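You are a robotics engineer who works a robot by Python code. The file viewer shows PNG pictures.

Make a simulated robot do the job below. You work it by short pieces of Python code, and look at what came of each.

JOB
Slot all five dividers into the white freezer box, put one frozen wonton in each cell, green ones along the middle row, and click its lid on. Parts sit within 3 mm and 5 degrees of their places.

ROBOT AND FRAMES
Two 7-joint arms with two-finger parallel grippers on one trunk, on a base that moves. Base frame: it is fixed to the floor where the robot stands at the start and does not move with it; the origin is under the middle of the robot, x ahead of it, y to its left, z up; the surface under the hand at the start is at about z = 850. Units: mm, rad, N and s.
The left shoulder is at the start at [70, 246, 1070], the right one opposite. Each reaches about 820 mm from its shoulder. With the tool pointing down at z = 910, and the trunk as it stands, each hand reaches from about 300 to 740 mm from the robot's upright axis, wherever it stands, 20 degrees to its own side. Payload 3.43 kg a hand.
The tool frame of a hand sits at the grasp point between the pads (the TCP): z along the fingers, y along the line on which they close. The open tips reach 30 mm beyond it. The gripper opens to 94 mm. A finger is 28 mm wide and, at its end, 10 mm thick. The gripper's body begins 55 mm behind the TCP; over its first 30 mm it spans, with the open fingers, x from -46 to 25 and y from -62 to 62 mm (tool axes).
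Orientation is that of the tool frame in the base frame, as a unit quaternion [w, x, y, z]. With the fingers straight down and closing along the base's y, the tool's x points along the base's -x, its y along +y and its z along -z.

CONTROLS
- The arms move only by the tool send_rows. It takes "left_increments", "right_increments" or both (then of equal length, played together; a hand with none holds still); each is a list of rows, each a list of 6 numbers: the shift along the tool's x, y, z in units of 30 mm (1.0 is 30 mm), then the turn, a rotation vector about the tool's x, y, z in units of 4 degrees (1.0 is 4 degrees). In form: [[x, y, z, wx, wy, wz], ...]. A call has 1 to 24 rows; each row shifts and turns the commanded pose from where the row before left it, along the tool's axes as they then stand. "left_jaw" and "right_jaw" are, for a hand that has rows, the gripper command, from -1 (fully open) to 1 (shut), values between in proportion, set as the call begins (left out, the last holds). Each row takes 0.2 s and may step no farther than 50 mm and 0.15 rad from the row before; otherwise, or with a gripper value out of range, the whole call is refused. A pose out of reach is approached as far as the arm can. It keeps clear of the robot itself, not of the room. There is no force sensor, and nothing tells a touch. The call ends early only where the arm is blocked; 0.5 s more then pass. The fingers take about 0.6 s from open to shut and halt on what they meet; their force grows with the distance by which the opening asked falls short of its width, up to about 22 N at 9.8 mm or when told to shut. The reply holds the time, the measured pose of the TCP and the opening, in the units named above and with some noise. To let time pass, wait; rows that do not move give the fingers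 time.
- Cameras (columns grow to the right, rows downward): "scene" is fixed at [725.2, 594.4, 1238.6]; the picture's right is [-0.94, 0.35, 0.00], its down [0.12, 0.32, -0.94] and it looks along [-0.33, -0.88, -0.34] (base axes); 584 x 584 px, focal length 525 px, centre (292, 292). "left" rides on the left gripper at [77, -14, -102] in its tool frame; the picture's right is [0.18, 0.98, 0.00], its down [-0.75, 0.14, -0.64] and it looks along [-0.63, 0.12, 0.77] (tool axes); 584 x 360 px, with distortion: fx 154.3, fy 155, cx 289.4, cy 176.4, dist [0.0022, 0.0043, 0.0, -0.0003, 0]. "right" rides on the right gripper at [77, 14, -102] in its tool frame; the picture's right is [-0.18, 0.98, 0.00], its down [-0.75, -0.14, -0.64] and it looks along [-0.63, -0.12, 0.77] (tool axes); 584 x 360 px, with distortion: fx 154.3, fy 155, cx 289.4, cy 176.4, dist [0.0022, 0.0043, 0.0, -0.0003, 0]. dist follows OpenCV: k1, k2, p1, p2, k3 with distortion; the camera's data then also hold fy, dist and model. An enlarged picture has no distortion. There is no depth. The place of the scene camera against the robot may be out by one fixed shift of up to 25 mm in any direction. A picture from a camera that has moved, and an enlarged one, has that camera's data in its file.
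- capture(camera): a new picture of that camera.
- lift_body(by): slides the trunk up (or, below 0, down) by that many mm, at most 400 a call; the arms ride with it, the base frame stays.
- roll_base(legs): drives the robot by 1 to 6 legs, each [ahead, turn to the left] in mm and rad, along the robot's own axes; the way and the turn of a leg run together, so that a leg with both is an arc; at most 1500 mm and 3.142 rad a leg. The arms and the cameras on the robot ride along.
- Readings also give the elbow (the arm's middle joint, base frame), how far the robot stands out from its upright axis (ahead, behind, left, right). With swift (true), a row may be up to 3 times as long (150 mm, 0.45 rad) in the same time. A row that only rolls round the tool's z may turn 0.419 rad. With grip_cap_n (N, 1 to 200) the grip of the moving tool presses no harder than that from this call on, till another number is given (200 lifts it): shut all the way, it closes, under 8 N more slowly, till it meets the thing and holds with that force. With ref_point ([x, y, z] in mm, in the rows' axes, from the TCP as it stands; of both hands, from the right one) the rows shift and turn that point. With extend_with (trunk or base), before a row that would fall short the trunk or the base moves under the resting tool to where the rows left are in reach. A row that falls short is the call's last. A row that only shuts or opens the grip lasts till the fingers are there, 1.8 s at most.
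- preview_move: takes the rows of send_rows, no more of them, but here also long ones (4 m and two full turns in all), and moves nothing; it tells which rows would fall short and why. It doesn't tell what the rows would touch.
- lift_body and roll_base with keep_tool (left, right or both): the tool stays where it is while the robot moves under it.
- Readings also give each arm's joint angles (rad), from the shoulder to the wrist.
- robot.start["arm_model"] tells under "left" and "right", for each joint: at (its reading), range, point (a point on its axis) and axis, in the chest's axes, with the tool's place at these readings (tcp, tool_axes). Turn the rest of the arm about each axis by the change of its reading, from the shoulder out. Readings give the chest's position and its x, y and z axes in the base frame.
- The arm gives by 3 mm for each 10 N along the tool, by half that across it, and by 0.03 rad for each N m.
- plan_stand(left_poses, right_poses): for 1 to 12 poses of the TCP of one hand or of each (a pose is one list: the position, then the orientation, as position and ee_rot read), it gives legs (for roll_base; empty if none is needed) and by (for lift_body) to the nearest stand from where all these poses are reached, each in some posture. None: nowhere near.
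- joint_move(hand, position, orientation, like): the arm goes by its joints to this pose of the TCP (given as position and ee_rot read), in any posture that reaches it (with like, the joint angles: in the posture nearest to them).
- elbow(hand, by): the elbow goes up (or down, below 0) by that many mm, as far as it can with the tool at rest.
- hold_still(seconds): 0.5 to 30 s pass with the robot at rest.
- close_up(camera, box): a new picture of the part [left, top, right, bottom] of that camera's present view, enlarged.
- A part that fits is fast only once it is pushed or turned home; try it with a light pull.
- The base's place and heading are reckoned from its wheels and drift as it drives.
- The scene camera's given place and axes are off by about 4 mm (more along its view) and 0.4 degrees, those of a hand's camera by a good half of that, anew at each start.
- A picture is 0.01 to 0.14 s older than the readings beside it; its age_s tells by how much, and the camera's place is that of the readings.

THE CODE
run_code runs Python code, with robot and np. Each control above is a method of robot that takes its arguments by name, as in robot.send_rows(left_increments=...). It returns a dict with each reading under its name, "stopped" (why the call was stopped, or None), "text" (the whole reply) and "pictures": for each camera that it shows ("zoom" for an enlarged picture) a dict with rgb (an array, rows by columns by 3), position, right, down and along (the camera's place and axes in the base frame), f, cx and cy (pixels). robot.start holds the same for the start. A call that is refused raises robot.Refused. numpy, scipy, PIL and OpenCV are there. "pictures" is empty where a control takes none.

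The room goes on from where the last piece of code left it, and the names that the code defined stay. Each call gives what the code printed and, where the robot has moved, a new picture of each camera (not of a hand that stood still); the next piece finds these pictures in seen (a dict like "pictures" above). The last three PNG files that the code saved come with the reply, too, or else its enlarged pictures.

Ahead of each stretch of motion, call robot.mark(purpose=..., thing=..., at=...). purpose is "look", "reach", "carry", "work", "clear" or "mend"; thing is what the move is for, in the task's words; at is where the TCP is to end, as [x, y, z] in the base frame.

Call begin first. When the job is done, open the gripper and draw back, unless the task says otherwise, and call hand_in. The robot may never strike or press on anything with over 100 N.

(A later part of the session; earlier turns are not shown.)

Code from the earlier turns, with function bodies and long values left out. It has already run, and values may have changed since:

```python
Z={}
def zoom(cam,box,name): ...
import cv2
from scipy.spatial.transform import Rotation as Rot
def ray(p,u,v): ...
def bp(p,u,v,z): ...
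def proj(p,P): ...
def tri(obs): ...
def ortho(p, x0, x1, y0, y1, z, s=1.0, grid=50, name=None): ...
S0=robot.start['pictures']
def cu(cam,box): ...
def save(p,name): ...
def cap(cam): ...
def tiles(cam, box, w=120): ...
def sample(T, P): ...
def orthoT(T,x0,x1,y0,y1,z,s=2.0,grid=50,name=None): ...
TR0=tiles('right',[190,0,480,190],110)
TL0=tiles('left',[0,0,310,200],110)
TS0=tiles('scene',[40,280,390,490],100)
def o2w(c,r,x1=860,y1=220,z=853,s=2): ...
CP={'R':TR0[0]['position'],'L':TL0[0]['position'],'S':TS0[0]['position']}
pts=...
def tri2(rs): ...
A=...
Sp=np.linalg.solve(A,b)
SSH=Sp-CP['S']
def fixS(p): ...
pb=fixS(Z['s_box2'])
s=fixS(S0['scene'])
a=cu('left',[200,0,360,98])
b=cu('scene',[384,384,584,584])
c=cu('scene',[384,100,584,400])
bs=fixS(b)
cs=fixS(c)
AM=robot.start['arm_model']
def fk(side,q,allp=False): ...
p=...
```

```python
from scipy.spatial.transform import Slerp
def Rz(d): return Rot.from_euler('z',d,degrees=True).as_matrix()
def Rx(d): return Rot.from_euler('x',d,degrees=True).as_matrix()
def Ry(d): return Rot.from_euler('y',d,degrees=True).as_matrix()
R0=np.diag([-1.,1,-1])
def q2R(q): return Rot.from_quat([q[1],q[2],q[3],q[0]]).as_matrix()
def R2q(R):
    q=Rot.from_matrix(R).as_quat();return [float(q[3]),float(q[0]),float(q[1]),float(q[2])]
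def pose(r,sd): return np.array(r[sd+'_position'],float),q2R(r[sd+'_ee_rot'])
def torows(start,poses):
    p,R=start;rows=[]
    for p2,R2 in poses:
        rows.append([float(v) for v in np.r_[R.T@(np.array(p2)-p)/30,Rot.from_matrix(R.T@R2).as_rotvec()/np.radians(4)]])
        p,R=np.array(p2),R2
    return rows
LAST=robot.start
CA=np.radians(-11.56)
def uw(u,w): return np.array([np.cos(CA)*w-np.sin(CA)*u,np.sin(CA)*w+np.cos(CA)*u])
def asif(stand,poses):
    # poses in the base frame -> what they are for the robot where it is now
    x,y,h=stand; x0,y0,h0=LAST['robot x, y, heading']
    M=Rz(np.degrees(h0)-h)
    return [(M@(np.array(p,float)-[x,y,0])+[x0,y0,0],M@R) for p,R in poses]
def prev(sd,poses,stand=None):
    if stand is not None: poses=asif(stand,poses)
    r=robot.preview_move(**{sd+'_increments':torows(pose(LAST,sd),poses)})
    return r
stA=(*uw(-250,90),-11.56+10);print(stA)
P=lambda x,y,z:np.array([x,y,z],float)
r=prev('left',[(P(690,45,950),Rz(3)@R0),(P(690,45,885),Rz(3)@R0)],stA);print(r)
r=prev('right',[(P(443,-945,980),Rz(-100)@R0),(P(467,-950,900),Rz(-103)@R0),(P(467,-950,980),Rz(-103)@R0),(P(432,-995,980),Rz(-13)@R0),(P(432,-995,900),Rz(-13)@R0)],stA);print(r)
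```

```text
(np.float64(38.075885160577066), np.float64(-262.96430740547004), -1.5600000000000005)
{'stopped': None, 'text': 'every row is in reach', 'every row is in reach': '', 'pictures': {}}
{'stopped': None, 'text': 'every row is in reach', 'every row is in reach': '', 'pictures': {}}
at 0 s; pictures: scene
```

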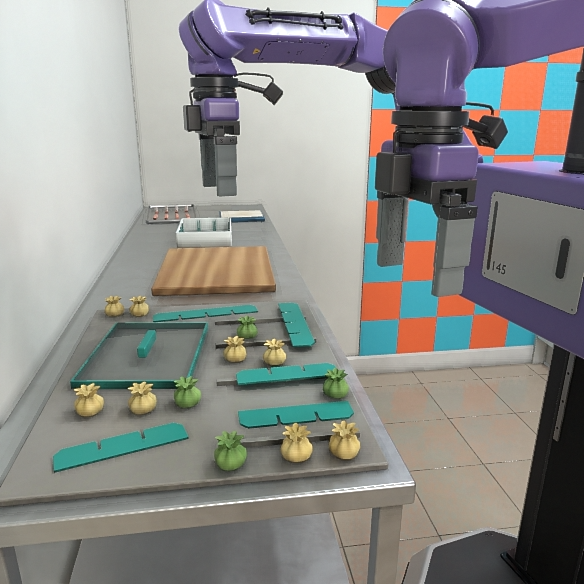

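```python
def pt(sd,poses,stand=None):
    return prev(sd,poses,stand)['text']
HC=P(470,-290,1010)
RB=Rx(45)@R0   # fingers down-left
print(RB[:,2])
RA=Rx(-45)@R0
RA2=RA@Rz(179)
print('B',pt('right',[(HC+P(0,-30,30),RB)],stA))
print('A',pt('left',[(HC+P(50,30,30),RA)],stA))
for sg in(1,-1):
    print('A2',sg,pt('left',[(P(520,-340,950),Rz(sg*90)@R0),(P(520,-340,885),Rz(sg*177)@R0),(P(520,-340,985),Rz(sg*177)@R0),(HC+P(50,30,30),RA@Rz(-sg*179))],stA))
    print('S3',sg,pt('left',[(P(690,45,950),Rz(sg*90)@R0),(P(690,45,885),Rz(sg*177)@R0),(P(690,45,985),Rz(sg*177)@R0),(HC+P(50,30,30),RA@Rz(-sg*179))],stA))
for d in (0,20,40,60):
    print('margin',d,pt('right',[(P(443,-945,980),Rz(-13)@R0),(P(432+d*.5,-995-d*.87,980),Rz(-13)@R0),(P(432+d*.5,-995-d*.87,900),Rz(-13)@R0)],stA))
for d in (0,20,40,60):
    print('marginL',d,pt('left',[(P(690+d,45,950),Rz(3)@R0),(P(690+d,45,885),Rz(3)@R0)],stA))
```

```text
[ 0.          0.70710678 -0.70710678]
B every row is in reach
A every row is in reach
A2 1 left hand would fall short: row 2, 3, 4 (row 2: the arm would meet the robot's body; short by 54.0 mm and 1.274 rad; another posture of the arm reaches the last pose; with extend_with the robot looks for a place from which the rows are in reach)
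S3 1 left hand would fall short: row 2, 3, 4 (row 2: joint 7 at its end (1 is at the shoulder); short by 2.0 mm and 0.052 rad; another posture of the arm reaches the last pose; with extend_with the robot looks for a place from which the rows are in reach)
A2 -1 every row is in reach
S3 -1 every row is in reach
margin 0 every row is in reach
margin 20 every row is in reach
margin 40 right hand would fall short: row 2 (row 2: the arm is stretched; short by 7.0 mm and 0.0 rad; another posture of the arm reaches the last pose; with extend_with the robot looks for a place from which the rows are in reach)
margin 60 right hand would fall short: row 2, 3 (row 2: the arm is stretched; short by 29.0 mm and 0.0 rad; no clear posture reaches the last pose from here; it does with the base 200.0 mm ahead and 0.0 to the left; it does with the tool turned by [-0.105, -0.506, 0.0] rad about the base axes; with extend_with the robot looks for a place from which the rows are in reach)
marginL 0 every row is in reach
marginL 20 every row is in reach
marginL 40 every row is in reach
marginL 60 left hand would fall short: row 1, 2 (row 1: the arm is stretched; short by 16.0 mm and 0.0 rad; no clear posture reaches the last pose from here; it does with the base 100.0 mm ahead and 0.0 to the left; it does with the tool turned by [0.401, -0.332, 0.0] rad about the base axes; with extend_with the robot looks for a place from which the rows are in reach)
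at 0 s; pictures: scene
```

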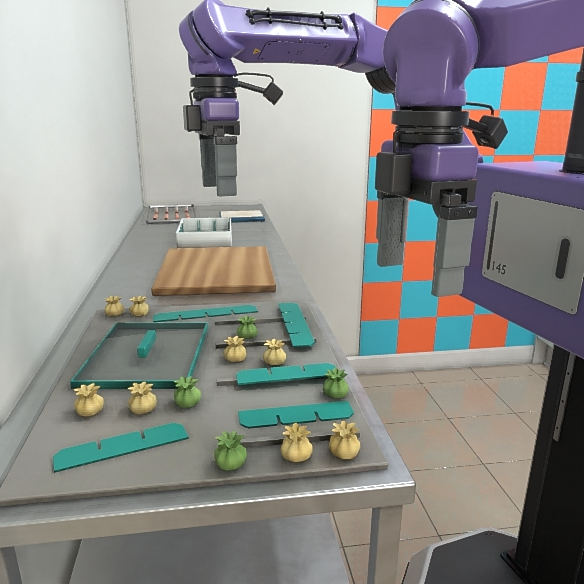

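```python
def tool(az,tilt=0): # az: direction the camera looks along (deg), tilt: fingers lean outwards along az
    return Rz(az)@Ry(-tilt)@R0
print(tool(0,25)[:,2])
def tcp(tip,R,d=30): return np.array(tip,float)-d*R[:,2]
W={'g1':(518.4,-211.5),'y1':(560.5,-132),'y2':(504.7,-101.2),'g2':(629.6,118.6),'y3':(560,130),'y4':(503,143),'g3':(455,18),'g4':(652,-22),'y5':(718,-30),'y6':(785,-45),'y7':(690,-385),'y8':(735,-400)}
BC=np.array([443,-945.]);by=-13
def cell(i,j): # i: 0..3 from near (left) to far, j: 0..2 from front to back
    return BC+Rz(by)[:2,:2]@np.array([(j-1)*50,75-50*i])
def shoulder(st,sd='right'):
    return np.array(st[:2])+Rz(st[2])[:2,:2]@np.array([70,-246 if sd=='right' else 246])
for hd in (10,20,30,40,45,50):
    st=(stA[0],stA[1],-11.56+hd);sh=shoulder(st)
    print(hd,{k:int(np.linalg.norm(np.array(v)-sh)) for k,v in W.items()})
    print('   ',[[int(np.linalg.norm(cell(i,j)-sh)) for j in range(3)] for i in range(4)],'lid',int(np.linalg.norm(np.array([694,-192])-sh)))
st=(stA[0],stA[1],-11.56+48);sh=shoulder(st)
for w,c in (('g2',(3,1)),('y6',(3,2)),('y4',(3,0))):
    az=np.degrees(np.arctan2(*(np.array(W[w])-sh)[::-1]))
    R1=tool(az,25);R2=tool(by-90,25)
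    ps=[(tcp([*W[w],950],R1),R1),(tcp([*W[w],880],R1),R1),(tcp([*W[w],950],R1),R1),(P(650,-450,1000),tool(-20,25)),(tcp([*cell(*c),950],R2),R2),(tcp([*cell(*c),875],R2),R2)]
    print(w,c,pt('right',ps,st))
```

```text
[ 0.42261826  0.         -0.90630779]
10 {'g1': 513, 'y1': 595, 'y2': 574, 'g2': 821, 'y3': 788, 'y4': 767, 'g3': 636, 'g4': 736, 'y5': 781, 'y6': 827, 'y7': 601, 'y8': 643}
    [[467, 508, 551], [498, 537, 578], [531, 568, 607], [567, 602, 639]] lid 672
20 {'g1': 470, 'y1': 553, 'y2': 535, 'g2': 783, 'y3': 751, 'y4': 733, 'g3': 601, 'g4': 695, 'y5': 739, 'y6': 784, 'y7': 557, 'y8': 599}
    [[452, 491, 532], [486, 522, 561], [523, 557, 593], [561, 593, 627]] lid 628
30 {'g1': 426, 'y1': 510, 'y2': 493, 'g2': 742, 'y3': 712, 'y4': 695, 'g3': 562, 'g4': 651, 'y5': 695, 'y6': 739, 'y7': 515, 'y8': 557}
    [[449, 485, 523], [486, 519, 555], [526, 557, 590], [567, 596, 627]] lid 584
40 {'g1': 382, 'y1': 465, 'y2': 449, 'g2': 699, 'y3': 670, 'y4': 654, 'g3': 521, 'g4': 607, 'y5': 651, 'y6': 695, 'y7': 477, 'y8': 520}
    [[458, 490, 525], [498, 528, 561], [540, 568, 598], [583, 609, 637]] lid 540
45 {'g1': 359, 'y1': 443, 'y2': 426, 'g2': 677, 'y3': 648, 'y4': 633, 'g3': 500, 'g4': 585, 'y5': 629, 'y6': 673, 'y7': 460, 'y8': 503}
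    [[466, 497, 531], [508, 536, 567], [551, 577, 606], [595, 619, 646]] lid 519
50 {'g1': 338, 'y1': 421, 'y2': 404, 'g2': 654, 'y3': 626, 'y4': 611, 'g3': 478, 'g4': 563, 'y5': 607, 'y6': 652, 'y7': 444, 'y8': 489}
    [[478, 507, 539], [520, 547, 577], [564, 589, 617], [609, 632, 658]] lid 499
g2 (3, 1) every row is in reach
y6 (3, 2) every row is in reach
y4 (3, 0) right hand would fall short: row 5 (row 5: joint 2, 6 at its end (1 is at the shoulder); short by 222.0 mm and 0.541 rad; another posture of the arm reaches the last pose; with extend_with the robot looks for a place from which the rows are in reach)
at 0 s; pictures: scene
```

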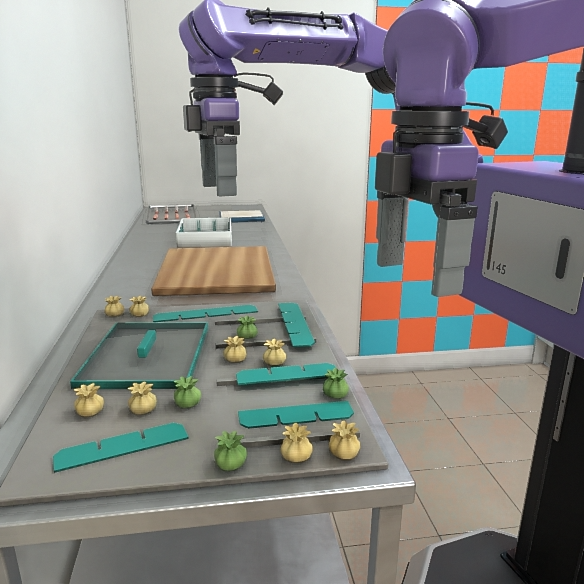

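```python
def show(r):
    for k in ('t','stopped','left_position','left_ee_rot','left_gripper_width','left_joint angles','left_elbow','right_position','right_ee_rot','right_gripper_width','right_joint angles','right_elbow','robot x, y, heading','chest position'):
        if k in r: print(k,r[k])
x0,y0,h0=LAST['robot x, y, heading']
ang=np.arctan2(stA[1]-y0,stA[0]-x0);dist=np.hypot(stA[1]-y0,stA[0]-x0)
robot.mark(purpose='reach',thing='long divider',at=[487,-108,1102])
LAST=robot.roll_base(legs=[[0,float(ang-h0)],[float(dist),0],[0,float(np.radians(stA[2])-ang)]])
print(LAST['text'])
```

```text
t: 9.2
left_position: [476.8, -106.7, 1102.2]
left_ee_rot: [-0.001, 0.013, 1.0, 0.001]
left_gripper_width: 94.1
left_joint angles: [2.962, 0.283, 0.447, 1.772, 0.134, -1.599, 0.97]
left_elbow: [183.6, 53.1, 1342.1]
right_position: [584.4, -485.2, 1143.2]
right_ee_rot: [0.001, 0.013, 1.0, -0.001]
right_gripper_width: 94.0
right_joint angles: [2.655, 0.065, 0.208, 1.124, 0.449, -1.881, 0.759]
right_elbow: [252.7, -525.7, 1312.6]
trunk travel left (down, up): [-650.0, 190.0]
robot x, y, heading: [28.4, -260.4, -0.022]
stands out: [623.0, 272.0, 384.0, 316.0]
chest position: [29.1, -260.3, 1069.4]
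chest axes: [[0.9997, -0.0251, -0.0001], [0.0251, 0.9997, -0.0002], [0.0001, 0.0002, 1.0]]
at 9 s; pictures: scene, right, left
```

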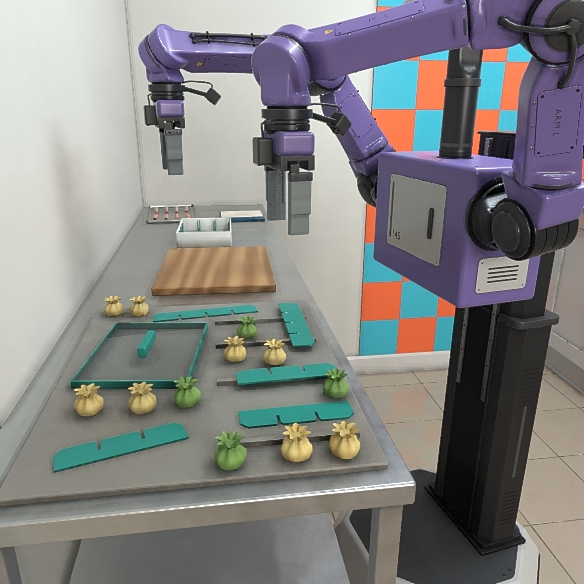

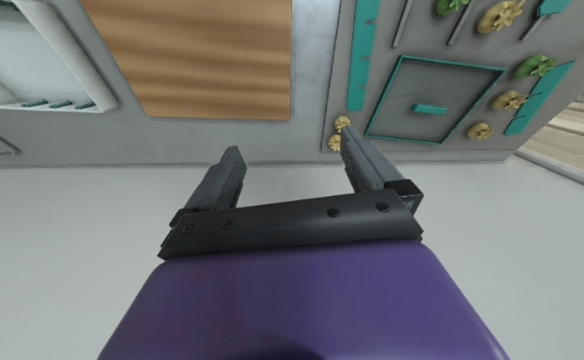

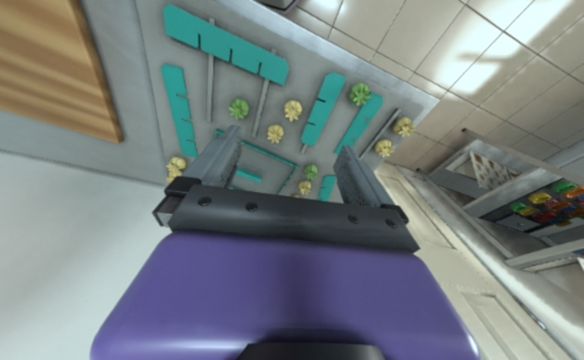

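```python
TL1=tiles('left',[150,0,430,205],110)
TR1=tiles('right',[315,0,584,165],110)
TB1=tiles('right',[0,0,130,125],110)
for T,n in((TL1,'o_l'),(TR1,'o_r')):
    orthoT(T,370,860,-440,220,858.5,2,50,n)
orthoT(TB1,300,620,-1120,-780,895,3,50,'o_b')
print(TL1[0]['position'],TR1[0]['position'])
```

```text
[ 399.4 -118.9 1204.7] [ 509.1 -469.1 1245.7]
at 9 s; pictures: o_l.png, o_r.png, o_b.png
```

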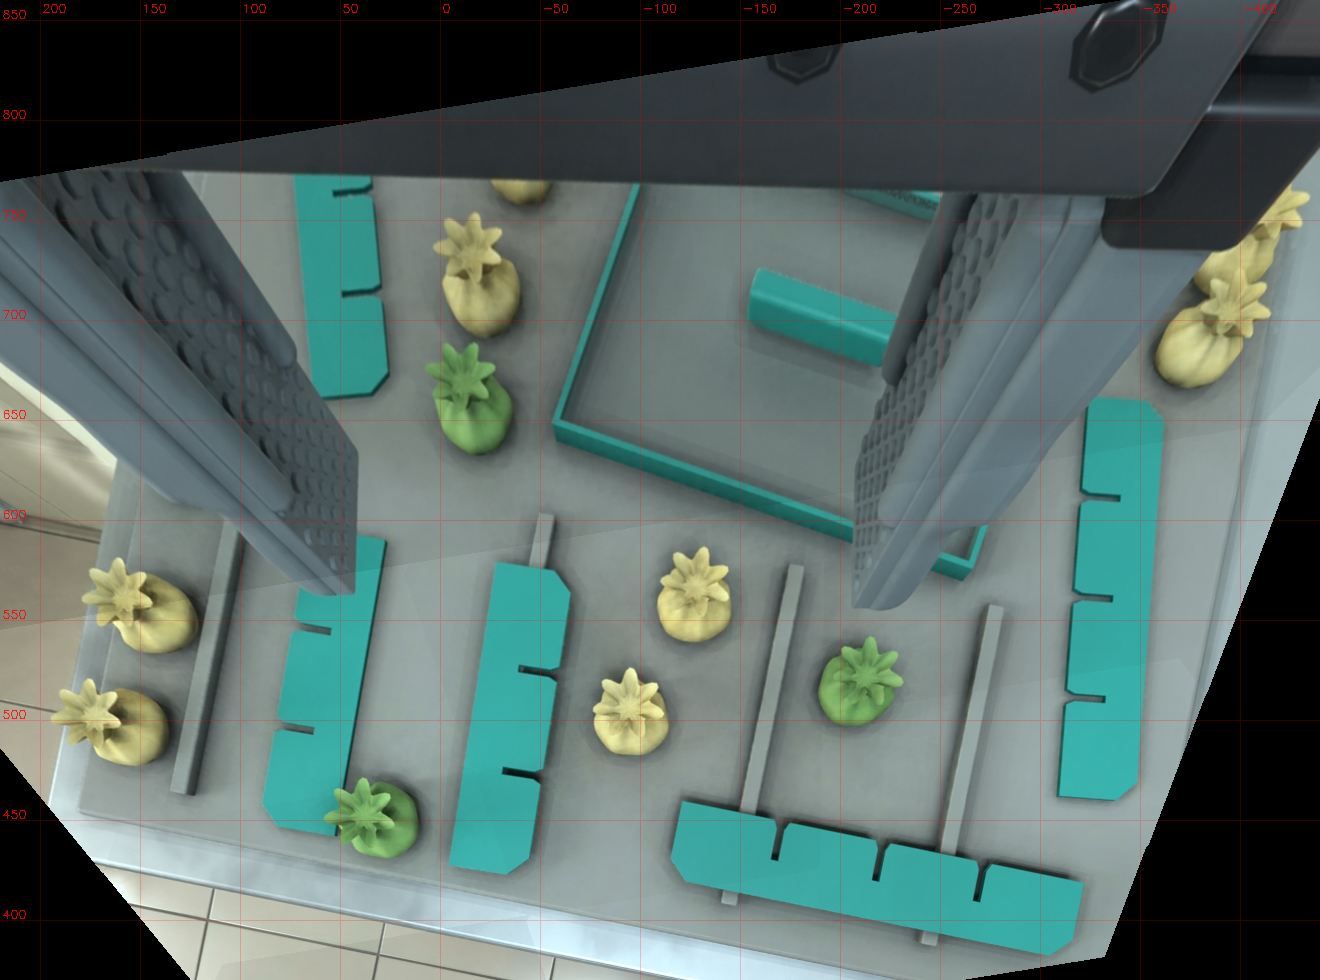

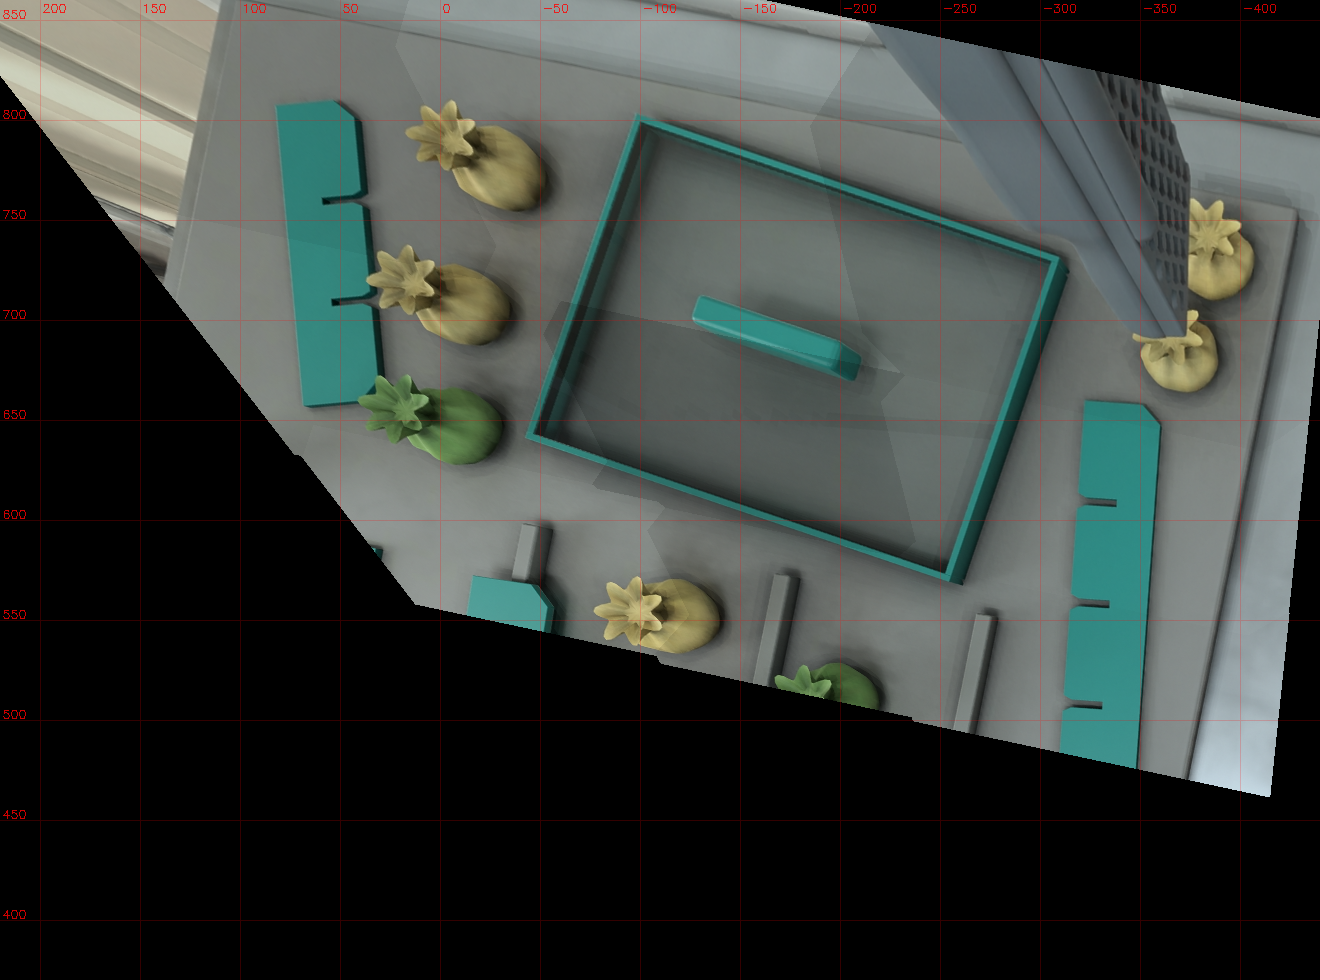

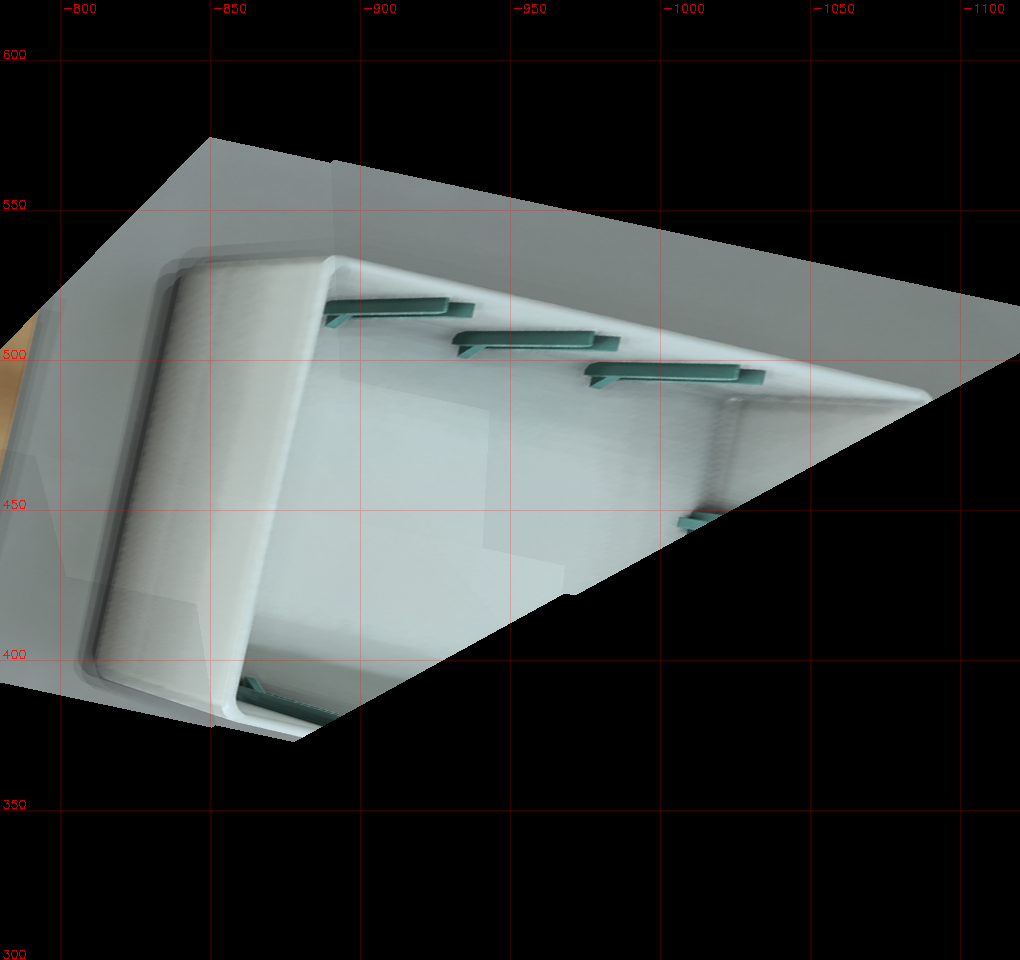

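```python
for i in range(3):
    r=robot.capture(camera='left');print({k:v for k,v in r.items() if k not in('pictures',)},r['pictures']['left']['position'])
from scipy.interpolate import PchipInterpolator, CubicSpline
def angle(Ra,Rb): return np.linalg.norm(Rot.from_matrix(Ra.T@Rb).as_rotvec())
def dense(start,wps,blend=25):
    # polyline with rounded corners, as dense samples
    pts=[start]+list(wps);Ps=[];Qs=[]
    for (p0,Ra),(p1,Rb) in zip(pts[:-1],pts[1:]):
        n=max(2,int(max(np.linalg.norm(np.array(p1)-p0),angle(Ra,Rb)*300)))
        s=np.linspace(0,1,n,endpoint=False)
        Ps.append(np.array(p0)+s[:,None]*(np.array(p1)-p0))
        Qs.append(Slerp([0,1],Rot.from_matrix([Ra,Rb]))(s).as_quat())
    Ps.append([pts[-1][0]]);Qs.append([Rot.from_matrix(pts[-1][1]).as_quat()])
    Ps=np.vstack(Ps);Qs=np.vstack(Qs)
    for i in range(1,len(Qs)):
        if Qs[i]@Qs[i-1]<0: Qs[i]*=-1
    X=np.hstack([Ps,Qs]);Y=X.copy();N=len(X)
    for i in range(N):
        k=min(blend,i,N-1-i)
        if k>0: Y[i]=X[i-k:i+k+1].mean(0)
    Y[:,3:]/=np.linalg.norm(Y[:,3:],axis=1)[:,None]
    return Y
def timed(Y,v=44,w=0.135,n=None,endv=0.3):
    d=np.linalg.norm(np.diff(Y[:,:3],axis=0),axis=1)
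    a=2*np.arccos(np.clip(np.abs((Y[1:,3:]*Y[:-1,3:]).sum(1)),0,1))
    c=np.maximum(np.maximum(d/v,a/w),1e-9);s=np.r_[0,np.cumsum(c)];T=s[-1]
    m=(s[1:]+s[:-1])/2
    sp=np.minimum(1,np.minimum(np.sqrt(0.3**2+m*0.9),np.sqrt(endv**2+(T-m)*0.6)))
    t=np.r_[0,np.cumsum(c/sp)]
    N=n or max(1,int(np.ceil(t[-1])))
    tt=np.linspace(0,t[-1],N+1)[1:]
    O=np.stack([np.interp(tt,t,Y[:,k]) for k in range(7)],1)
    return [(o[:3],Rot.from_quat(o[3:]).as_matrix()) for o in O]
CMD={sd:pose(LAST,sd) for sd in('left','right')}
def jaw(wd): return float(np.clip(1-2*wd/94,-1,1))
def plan(left=None,right=None,v=44,w=0.135,blend=25,n=None,sync=True,endv=0.3):
    D={sd:dense(CMD[sd],wp,blend) for sd,wp in(('left',left),('right',right)) if wp}
    T={sd:timed(Y,v,w,n,endv) for sd,Y in D.items()}
    N=max(len(t) for t in T.values())
    for sd in T:
        if len(T[sd])<N: T[sd]=timed(D[sd],v,w,N,endv) if sync else T[sd]+[T[sd][-1]]*(N-len(T[sd]))
    return T
def check(T):
    N=len(next(iter(T.values())))
    idx=list(range(N)) if N<=24 else sorted(set(np.linspace(0,N-1,24).round().astype(int)))
    return N,robot.preview_move(**{sd+'_increments':torows(CMD[sd],[t[i] for i in idx]) for sd,t in T.items()})['text']
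def err(sd,r=None):
    p,R=pose(r or LAST,sd);pc,Rc=CMD[sd]
    return (p-pc).round(1),np.degrees(Rot.from_matrix(R@Rc.T).as_rotvec()).round(2)
def run(T,lj=None,rj=None,quiet=False,**kw):
    global LAST
    N=len(next(iter(T.values())));k=int(np.ceil(N/24));cuts=np.linspace(0,N,k+1).round().astype(int)
    for a,b in zip(cuts[:-1],cuts[1:]):
        args={sd+'_increments':torows(CMD[sd],t[a:b]) for sd,t in T.items()}
        if lj is not None: args['left_jaw']=jaw(lj)
        if rj is not None: args['right_jaw']=jaw(rj)
        LAST=robot.send_rows(**args,**kw)
        for sd,t in T.items(): CMD[sd]=t[b-1]
        if LAST['stopped']:
            print('STOPPED',LAST['text']);break
    if not quiet:
        for sd in T: print('t',LAST['t'],sd,LAST[sd+'_position'],'err',*err(sd),'w',LAST[sd+'_gripper_width'],'q',LAST[sd+'_joint angles'],'elb',LAST[sd+'_elbow'],'chest',LAST['chest position'][2])
    return not LAST['stopped']
def still(sds,n=1): return {sd:[CMD[sd]]*n for sd in sds}
def fromortho(cp,c,r,zo,z,x1=860,y1=220,s=2):
    X=o2w(c,r,x1,y1,zo,s);return cp+(X-cp)*(z-cp[2])/(zo-cp[2])
def divpose(a,b,inside,H=38):
    l=(b-a)/np.linalg.norm(b-a);h=np.array([-l[1],l[0],0])
    if h@(inside-a)>0: h=-h
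    return (a+b)/2-h*H/2,h,np.linalg.norm(b-a),abs(h@(inside-a))
cl=TL1[0]['position'];cr=TR1[0]['position']
DV={}
DV['L1']=divpose(*[fromortho(cl,*p,858.5,867.5) for p in((682,801),(1083,883),(686,881))])
DV['L2']=divpose(*[fromortho(cl,*p,858.5,858.5) for p in((1089,399),(1060,796),(1163,420))])
DV['S1']=divpose(*[fromortho(cl,*p,858.5,867.5) for p in((496,563),(449,864),(571,594))])
DV['S2']=divpose(*[fromortho(cl,*p,858.5,858.5) for p in((385,541),(336,835),(263,803))])
DV['S3']=divpose(*[fromortho(cr,*p,858.5,858.5) for p in((276,106),(305,405),(355,119))])
for k,v in DV.items(): print(k,v[0].round(1),np.degrees(np.arctan2(v[1][1],v[1][0])).round(1),round(v[2],1),round(v[3],1))
c,h=DV['L1'][:2];psi=np.degrees(np.arctan2(h[1],h[0]))+90;RA=Rz(psi)@R0;g=c-45*RA[:,0]
print(psi,g)
T=plan(left=[(P(g[0],g[1],935),RA)]);print(check(T))
```

```text
{'stopped': None, 'text': 'taken', 'taken': ''} [ 399.4 -118.9 1204.7]
{'stopped': None, 'text': 'taken', 'taken': ''} [ 399.4 -118.9 1204.7]
{'stopped': None, 'text': 'taken', 'taken': ''} [ 399.4 -118.9 1204.7]
L1 [ 419.4 -214.8  867.5] -11.6 199.3 37.8
L2 [ 559.9 -336.2  858.5] 85.8 199.0 37.7
S1 [497.6 -37.7 867.5] 81.1 148.4 38.4
S2 [519.1  58.5 858.5] -99.5 149.0 38.6
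S3 [734.1  55.8 858.5] 95.5 150.2 38.7
78.44298615603013 [ 428.37117867 -170.69507647  867.5       ]
(12, 'every row is in reach')
at 9 s; pictures: scene
```

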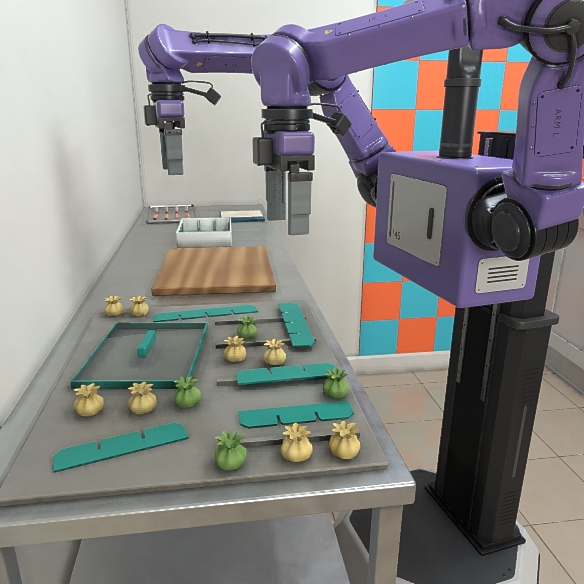

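```python
robot.mark(purpose='reach',thing='long divider',at=[float(g[0]),float(g[1]),889.5])
T=plan(left=[(P(g[0],g[1],930),RA)])
run(T,lj=56)
print(LAST['text'])
```

```text
t 12.2 left [428.1, -171.7, 930.3] err [-0.3 -1.   0.3] [ 0.14 -0.18  0.2 ] w 56.1 q [2.913, -0.14, 0.398, 2.112, 0.283, -0.888, 2.014] elb [194.5, -69.6, 1340.8] chest 1069.3
t: 12.2
left_position: [428.1, -171.7, 930.3]
left_ee_rot: [0.002, -0.634, 0.774, 0.0]
left_gripper_width: 56.1
left_joint angles: [2.913, -0.14, 0.398, 2.112, 0.283, -0.888, 2.014]
left_elbow: [194.5, -69.6, 1340.8]
right_position: [584.3, -485.6, 1143.2]
right_ee_rot: [0.0, 0.013, 1.0, 0.001]
right_gripper_width: 94.0
right_joint angles: [2.655, 0.063, 0.208, 1.124, 0.449, -1.881, 0.761]
right_elbow: [252.7, -525.7, 1312.6]
left joints allow a turn about the tool's z of: [6.283, -1.047]
trunk travel left (down, up): [-650.0, 190.0]
robot x, y, heading: [28.4, -260.4, -0.022]
stands out: [623.0, 272.0, 309.0, 317.0]
chest position: [29.1, -260.7, 1069.3]
chest axes: [[0.9997, -0.0253, -0.0001], [0.0253, 0.9997, 0.0002], [0.0001, -0.0002, 1.0]]
at 12 s; pictures: scene, left
```

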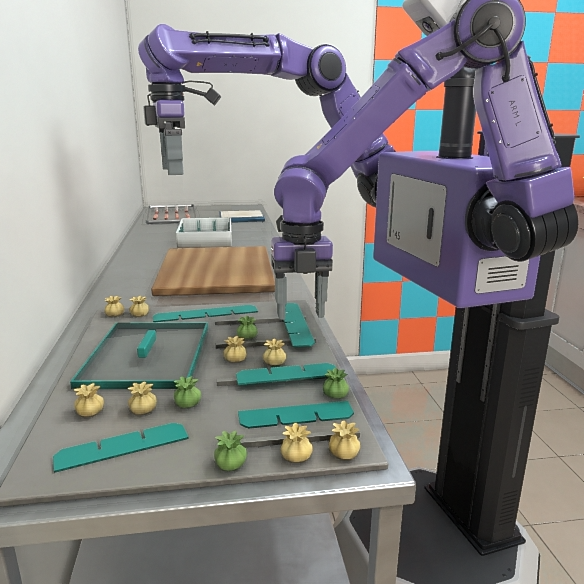

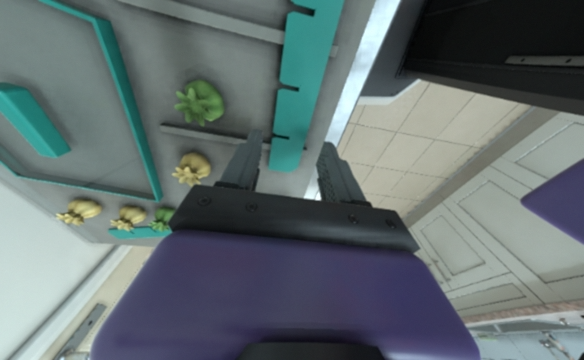

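```python
TL2=tiles('left',[150,0,370,200],110)
orthoT(TL2,360,560,-330,-80,867.5,4,25,'o_l')
a=cu('left',[215,110,365,202])
def draw(p,segs,name=None,col=(255,0,0),im=None,sc=2):
    if im is None: im=cv2.resize(p['rgb'],None,fx=sc,fy=sc,interpolation=cv2.INTER_CUBIC)
    for s in segs:
        uv=proj(p,s)*sc-0.5
        if (np.abs(uv)<5000).all():
            cv2.polylines(im,[(uv*16).round().astype(np.int32)],False,col,1,cv2.LINE_AA,4)
    if name: save(im,name)
    return im
def fingers(sd,r=None):
    r=r or LAST;p,R=pose(r,sd);w=r[sd+'_gripper_width']/2;S=[]
    for sg in(1,-1):
        S.append([p+R@[x,sg*y,z] for x,y,z in((14,w,0),(14,w,30),(-14,w,30),(-14,w,0))])
        S.append([p+R@[x,sg*y,z] for x,y,z in((14,w,30),(14,w+10,30),(14,w+10,0))])
    return S
draw(a,fingers('left'),'a')
s=cu('scene',[255,255,355,355]);save(s,'b')
print(TL2[0]['position'])
```

```text
[ 425.1 -249.  1032.1]
at 12 s; pictures: o_l.png, a.png, b.png
```

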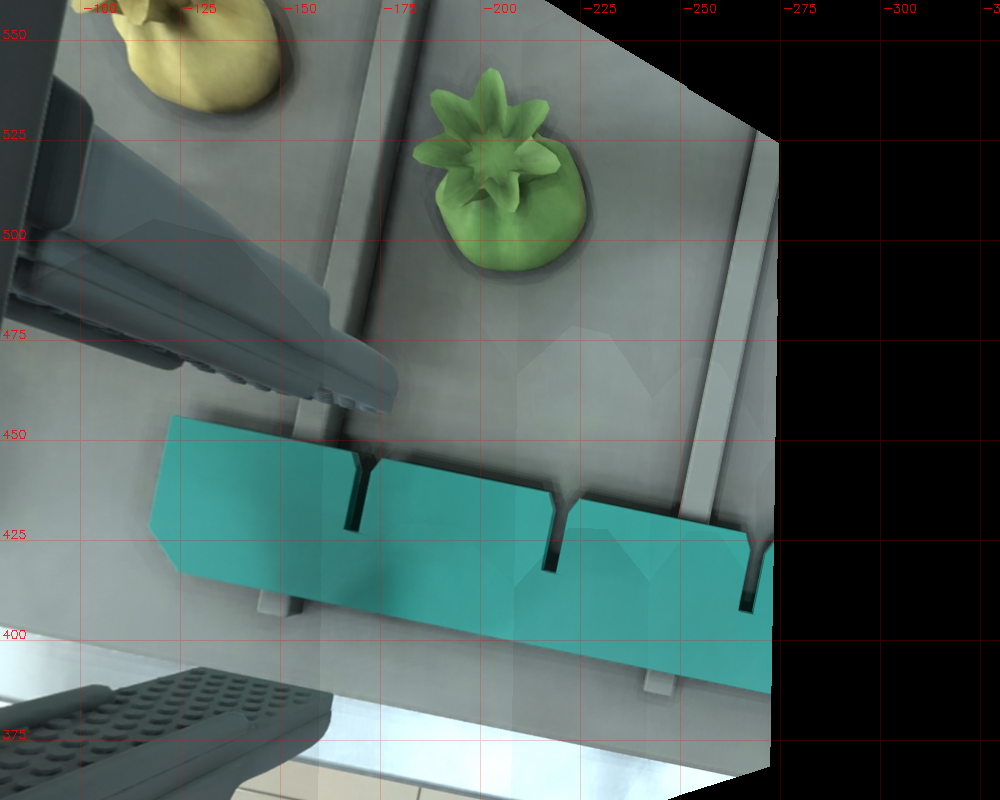

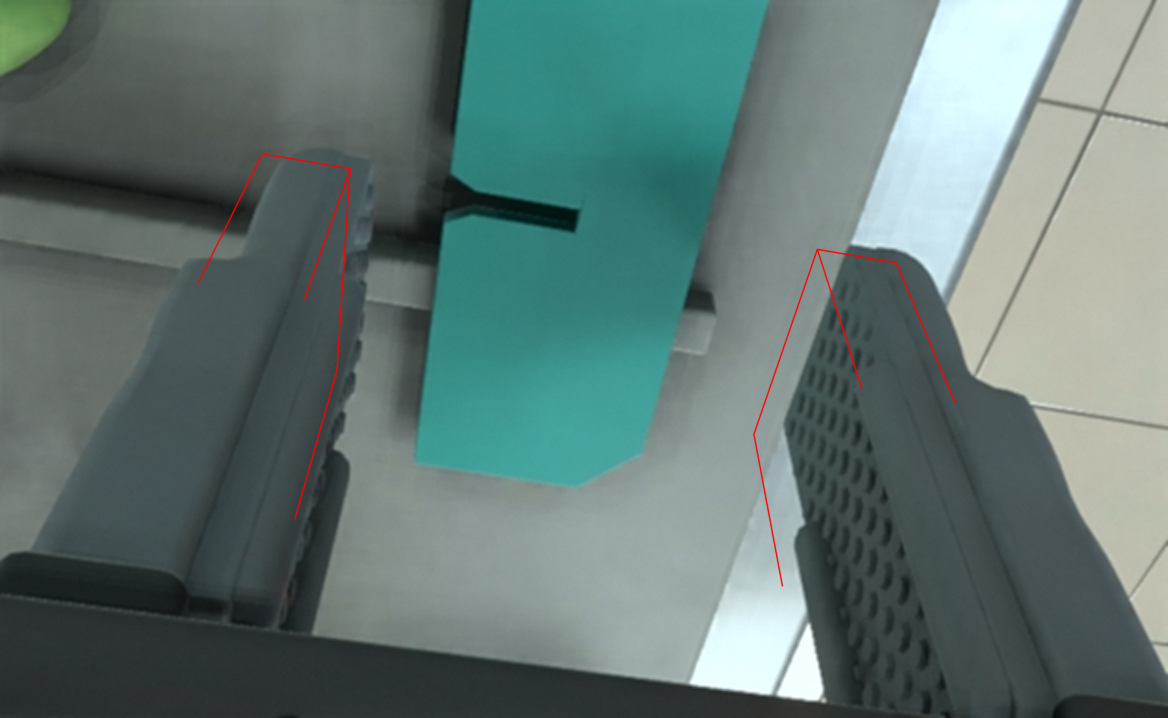

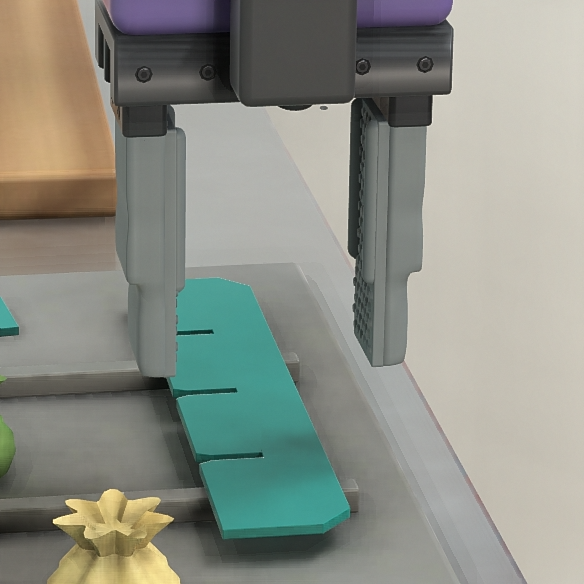

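```python
c=DV['L1'][0]+[0.8,-3,0]
g=c-40*RA[:,0]
run(plan(left=[(P(g[0],g[1],889.5),RA)],v=20))
run(still(['left']),lj=0)
a=cu('left',[215,110,365,202]);draw(a,fingers('left'),'a')
s=cu('scene',[255,280,345,370]);save(s,'b')
```

```text
t 13.5 left [427.7, -178.5, 890.2] err [-0.5  0.1  0.7] [ 0.06 -0.25  0.11] w 56.1 q [2.794, -0.145, 0.421, 2.11, 0.166, -0.759, 2.059] elb [225.4, -70.4, 1328.0] chest 1069.0
t 14.4 left [428.4, -179.2, 891.0] err [ 0.2 -0.6  1.5] [-0.11 -0.23 -0.05] w 37.3 q [2.794, -0.141, 0.419, 2.11, 0.169, -0.761, 2.056] elb [226.9, -70.6, 1329.7] chest 1069.0
at 14 s; pictures: scene, left, a.png, b.png
```

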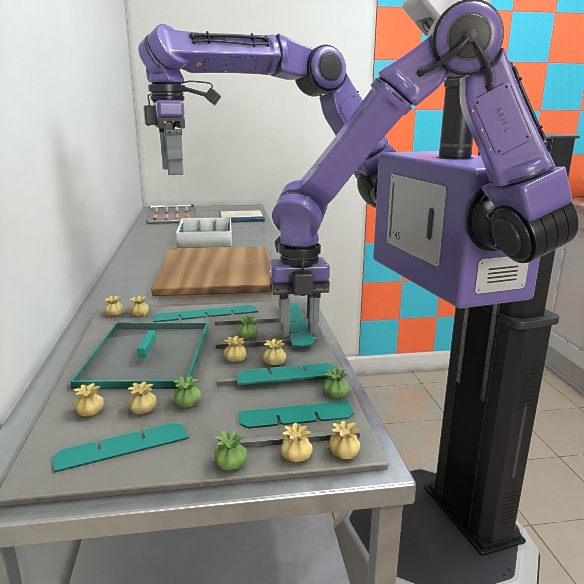

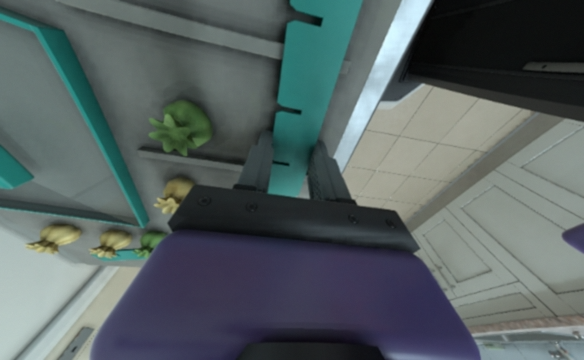

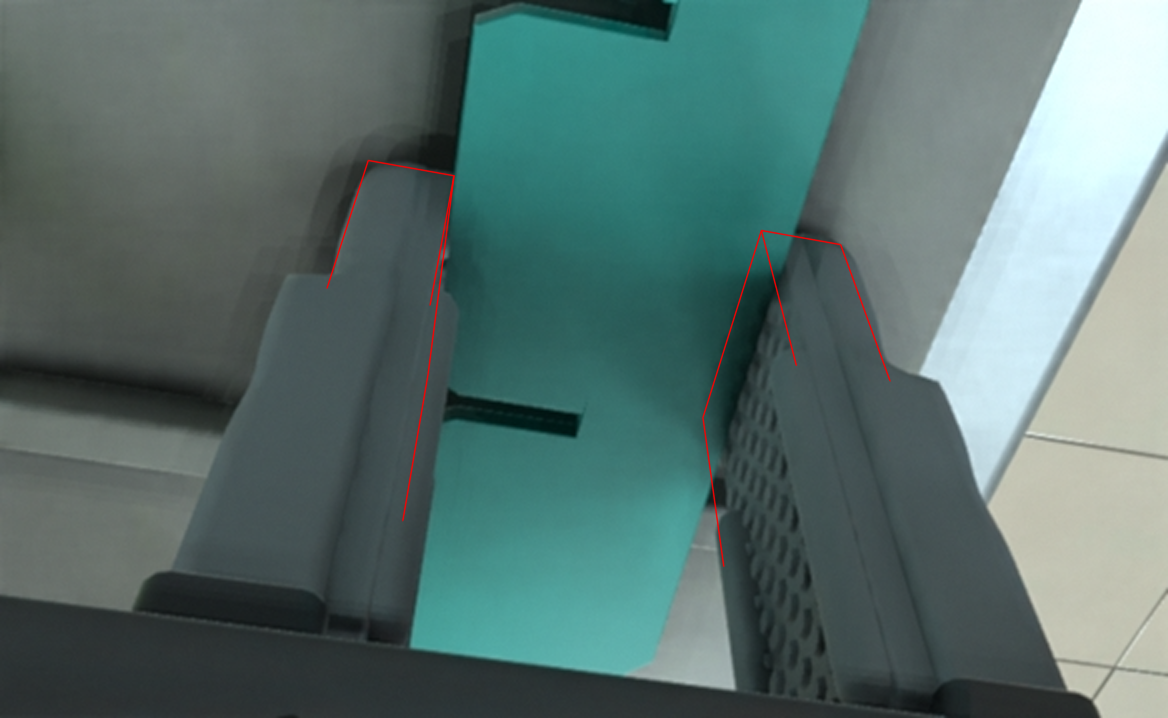

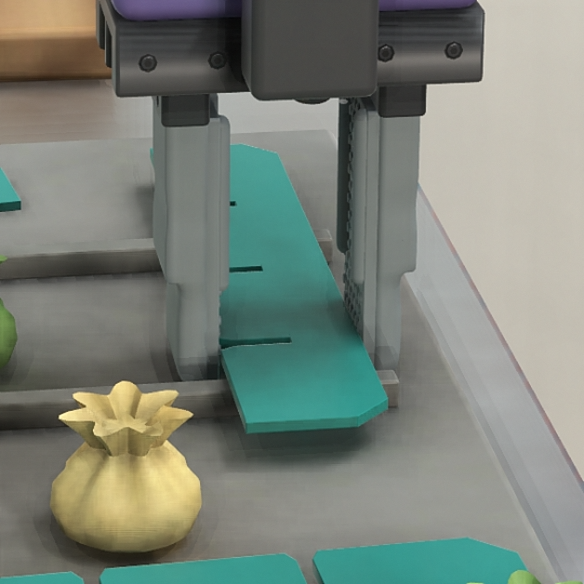

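```python
def handover(HC,dA,flip,phi=0,boff=10,depth=24,H=38):
    # dA: divider centre in left tool frame; flip: top edge is +y of left tool
    RAh=Rz(phi)@Rx(-45)@R0
    if flip: RAh=RAh@Rz(180)
    RBh=Rz(phi)@Rx(45)@R0
    pA=HC-RAh@np.array(dA)
    pB=HC-RBh[:,2]*(H/2+30-depth)+boff*RBh[:,0]
    return (pA,RAh),(pB,RBh)
HC=P(480,-320,980)
dA=P(40,0,25.5)
hA,hB=handover(HC,dA,False,phi=0)
preB=(hB[0]-45*hB[1][:,2],hB[1])
p0,Rr=CMD['left']
T=plan(left=[(p0+[0,0,55],Rr),hA],right=[preB])
print(hA[0],preB[0],check(T))
T2={k:v+[v[-1] if k=='left' else hB] for k,v in T.items()};print(check(T2))
```

```text
[ 520.         -301.96877708  998.03122292] [ 470.         -369.49747468 1029.49747468] (14, 'every row is in reach')
(15, 'every row is in reach')
at 14 s; pictures: scene
```

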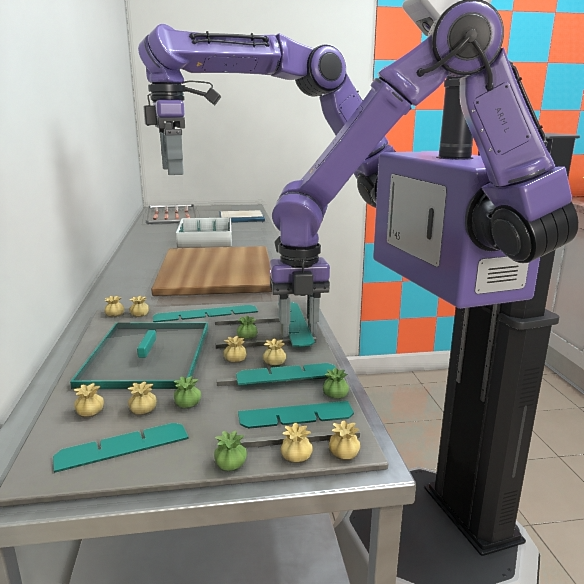

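```python
robot.mark(purpose='carry',thing='long divider',at=[float(v) for v in hA[0]])
run(T,rj=30)
def divmodel(kind,H=38,t=3.6):
    L=199.4 if kind=='L' else 149.4
    sl=[-50,0,50] if kind=='L' else [-25,25]
    hl,hh,c=L/2,H/2,9
    if kind=='L':
        pts=[(-hl,hh)]
        for s in sl: pts+=[(s-4,hh),(s-2,hh-4),(s-2,0),(s+2,0),(s+2,hh-4),(s+4,hh)]
        pts+=[(hl,hh),(hl,-hh+c),(hl-c,-hh),(-hl+c,-hh),(-hl,-hh+c),(-hl,hh)]
    else:
        pts=[(-hl,hh),(hl,hh),(hl,-hh+c),(hl-c,-hh)]
        for s in sl[::-1]: pts+=[(s+4,-hh),(s+2,-hh+4),(s+2,0),(s-2,0),(s-2,-hh+4),(s-4,-hh)]
        pts+=[(-hl+c,-hh),(-hl,-hh+c),(-hl,hh)]
    return [np.array([[a,b,n] for a,b in pts]) for n in(t/2,-t/2)]   # l,h,n
pL,RL=pose(LAST,'left')
Dc=pL+RL@dA;DR=np.stack([RL[:,0],-RL[:,1],-RL[:,2]],1)
segs=[Dc+m@DR.T for m in divmodel('L')]
a=cu('right',[180,0,420,200]);im=draw(a,segs);draw(a,fingers('right'),'a',(255,255,0),im)
b=cu('left',[180,0,420,200]);im=draw(b,segs);draw(b,fingers('right'),'b',(255,255,0),im)
```

```text
t 17.7 left [522.0, -300.1, 999.5] err [2.  1.9 1.5] [ 0.08 -0.02  0.26] w 37.3 q [2.248, 0.49, 0.948, 1.758, -0.157, -0.763, 0.806] elb [328.6, 93.0, 1222.0] chest 1070.0
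t 17.7 right [470.3, -368.0, 1030.3] err [0.3 1.5 0.8] [-0.08  0.11  0.04] w 30.1 q [2.805, 0.515, 0.351, 1.993, 0.524, -0.997, 0.25] elb [201.1, -645.9, 1304.2] chest 1070.0
at 18 s; pictures: scene, right, left, a.png, b.png
```

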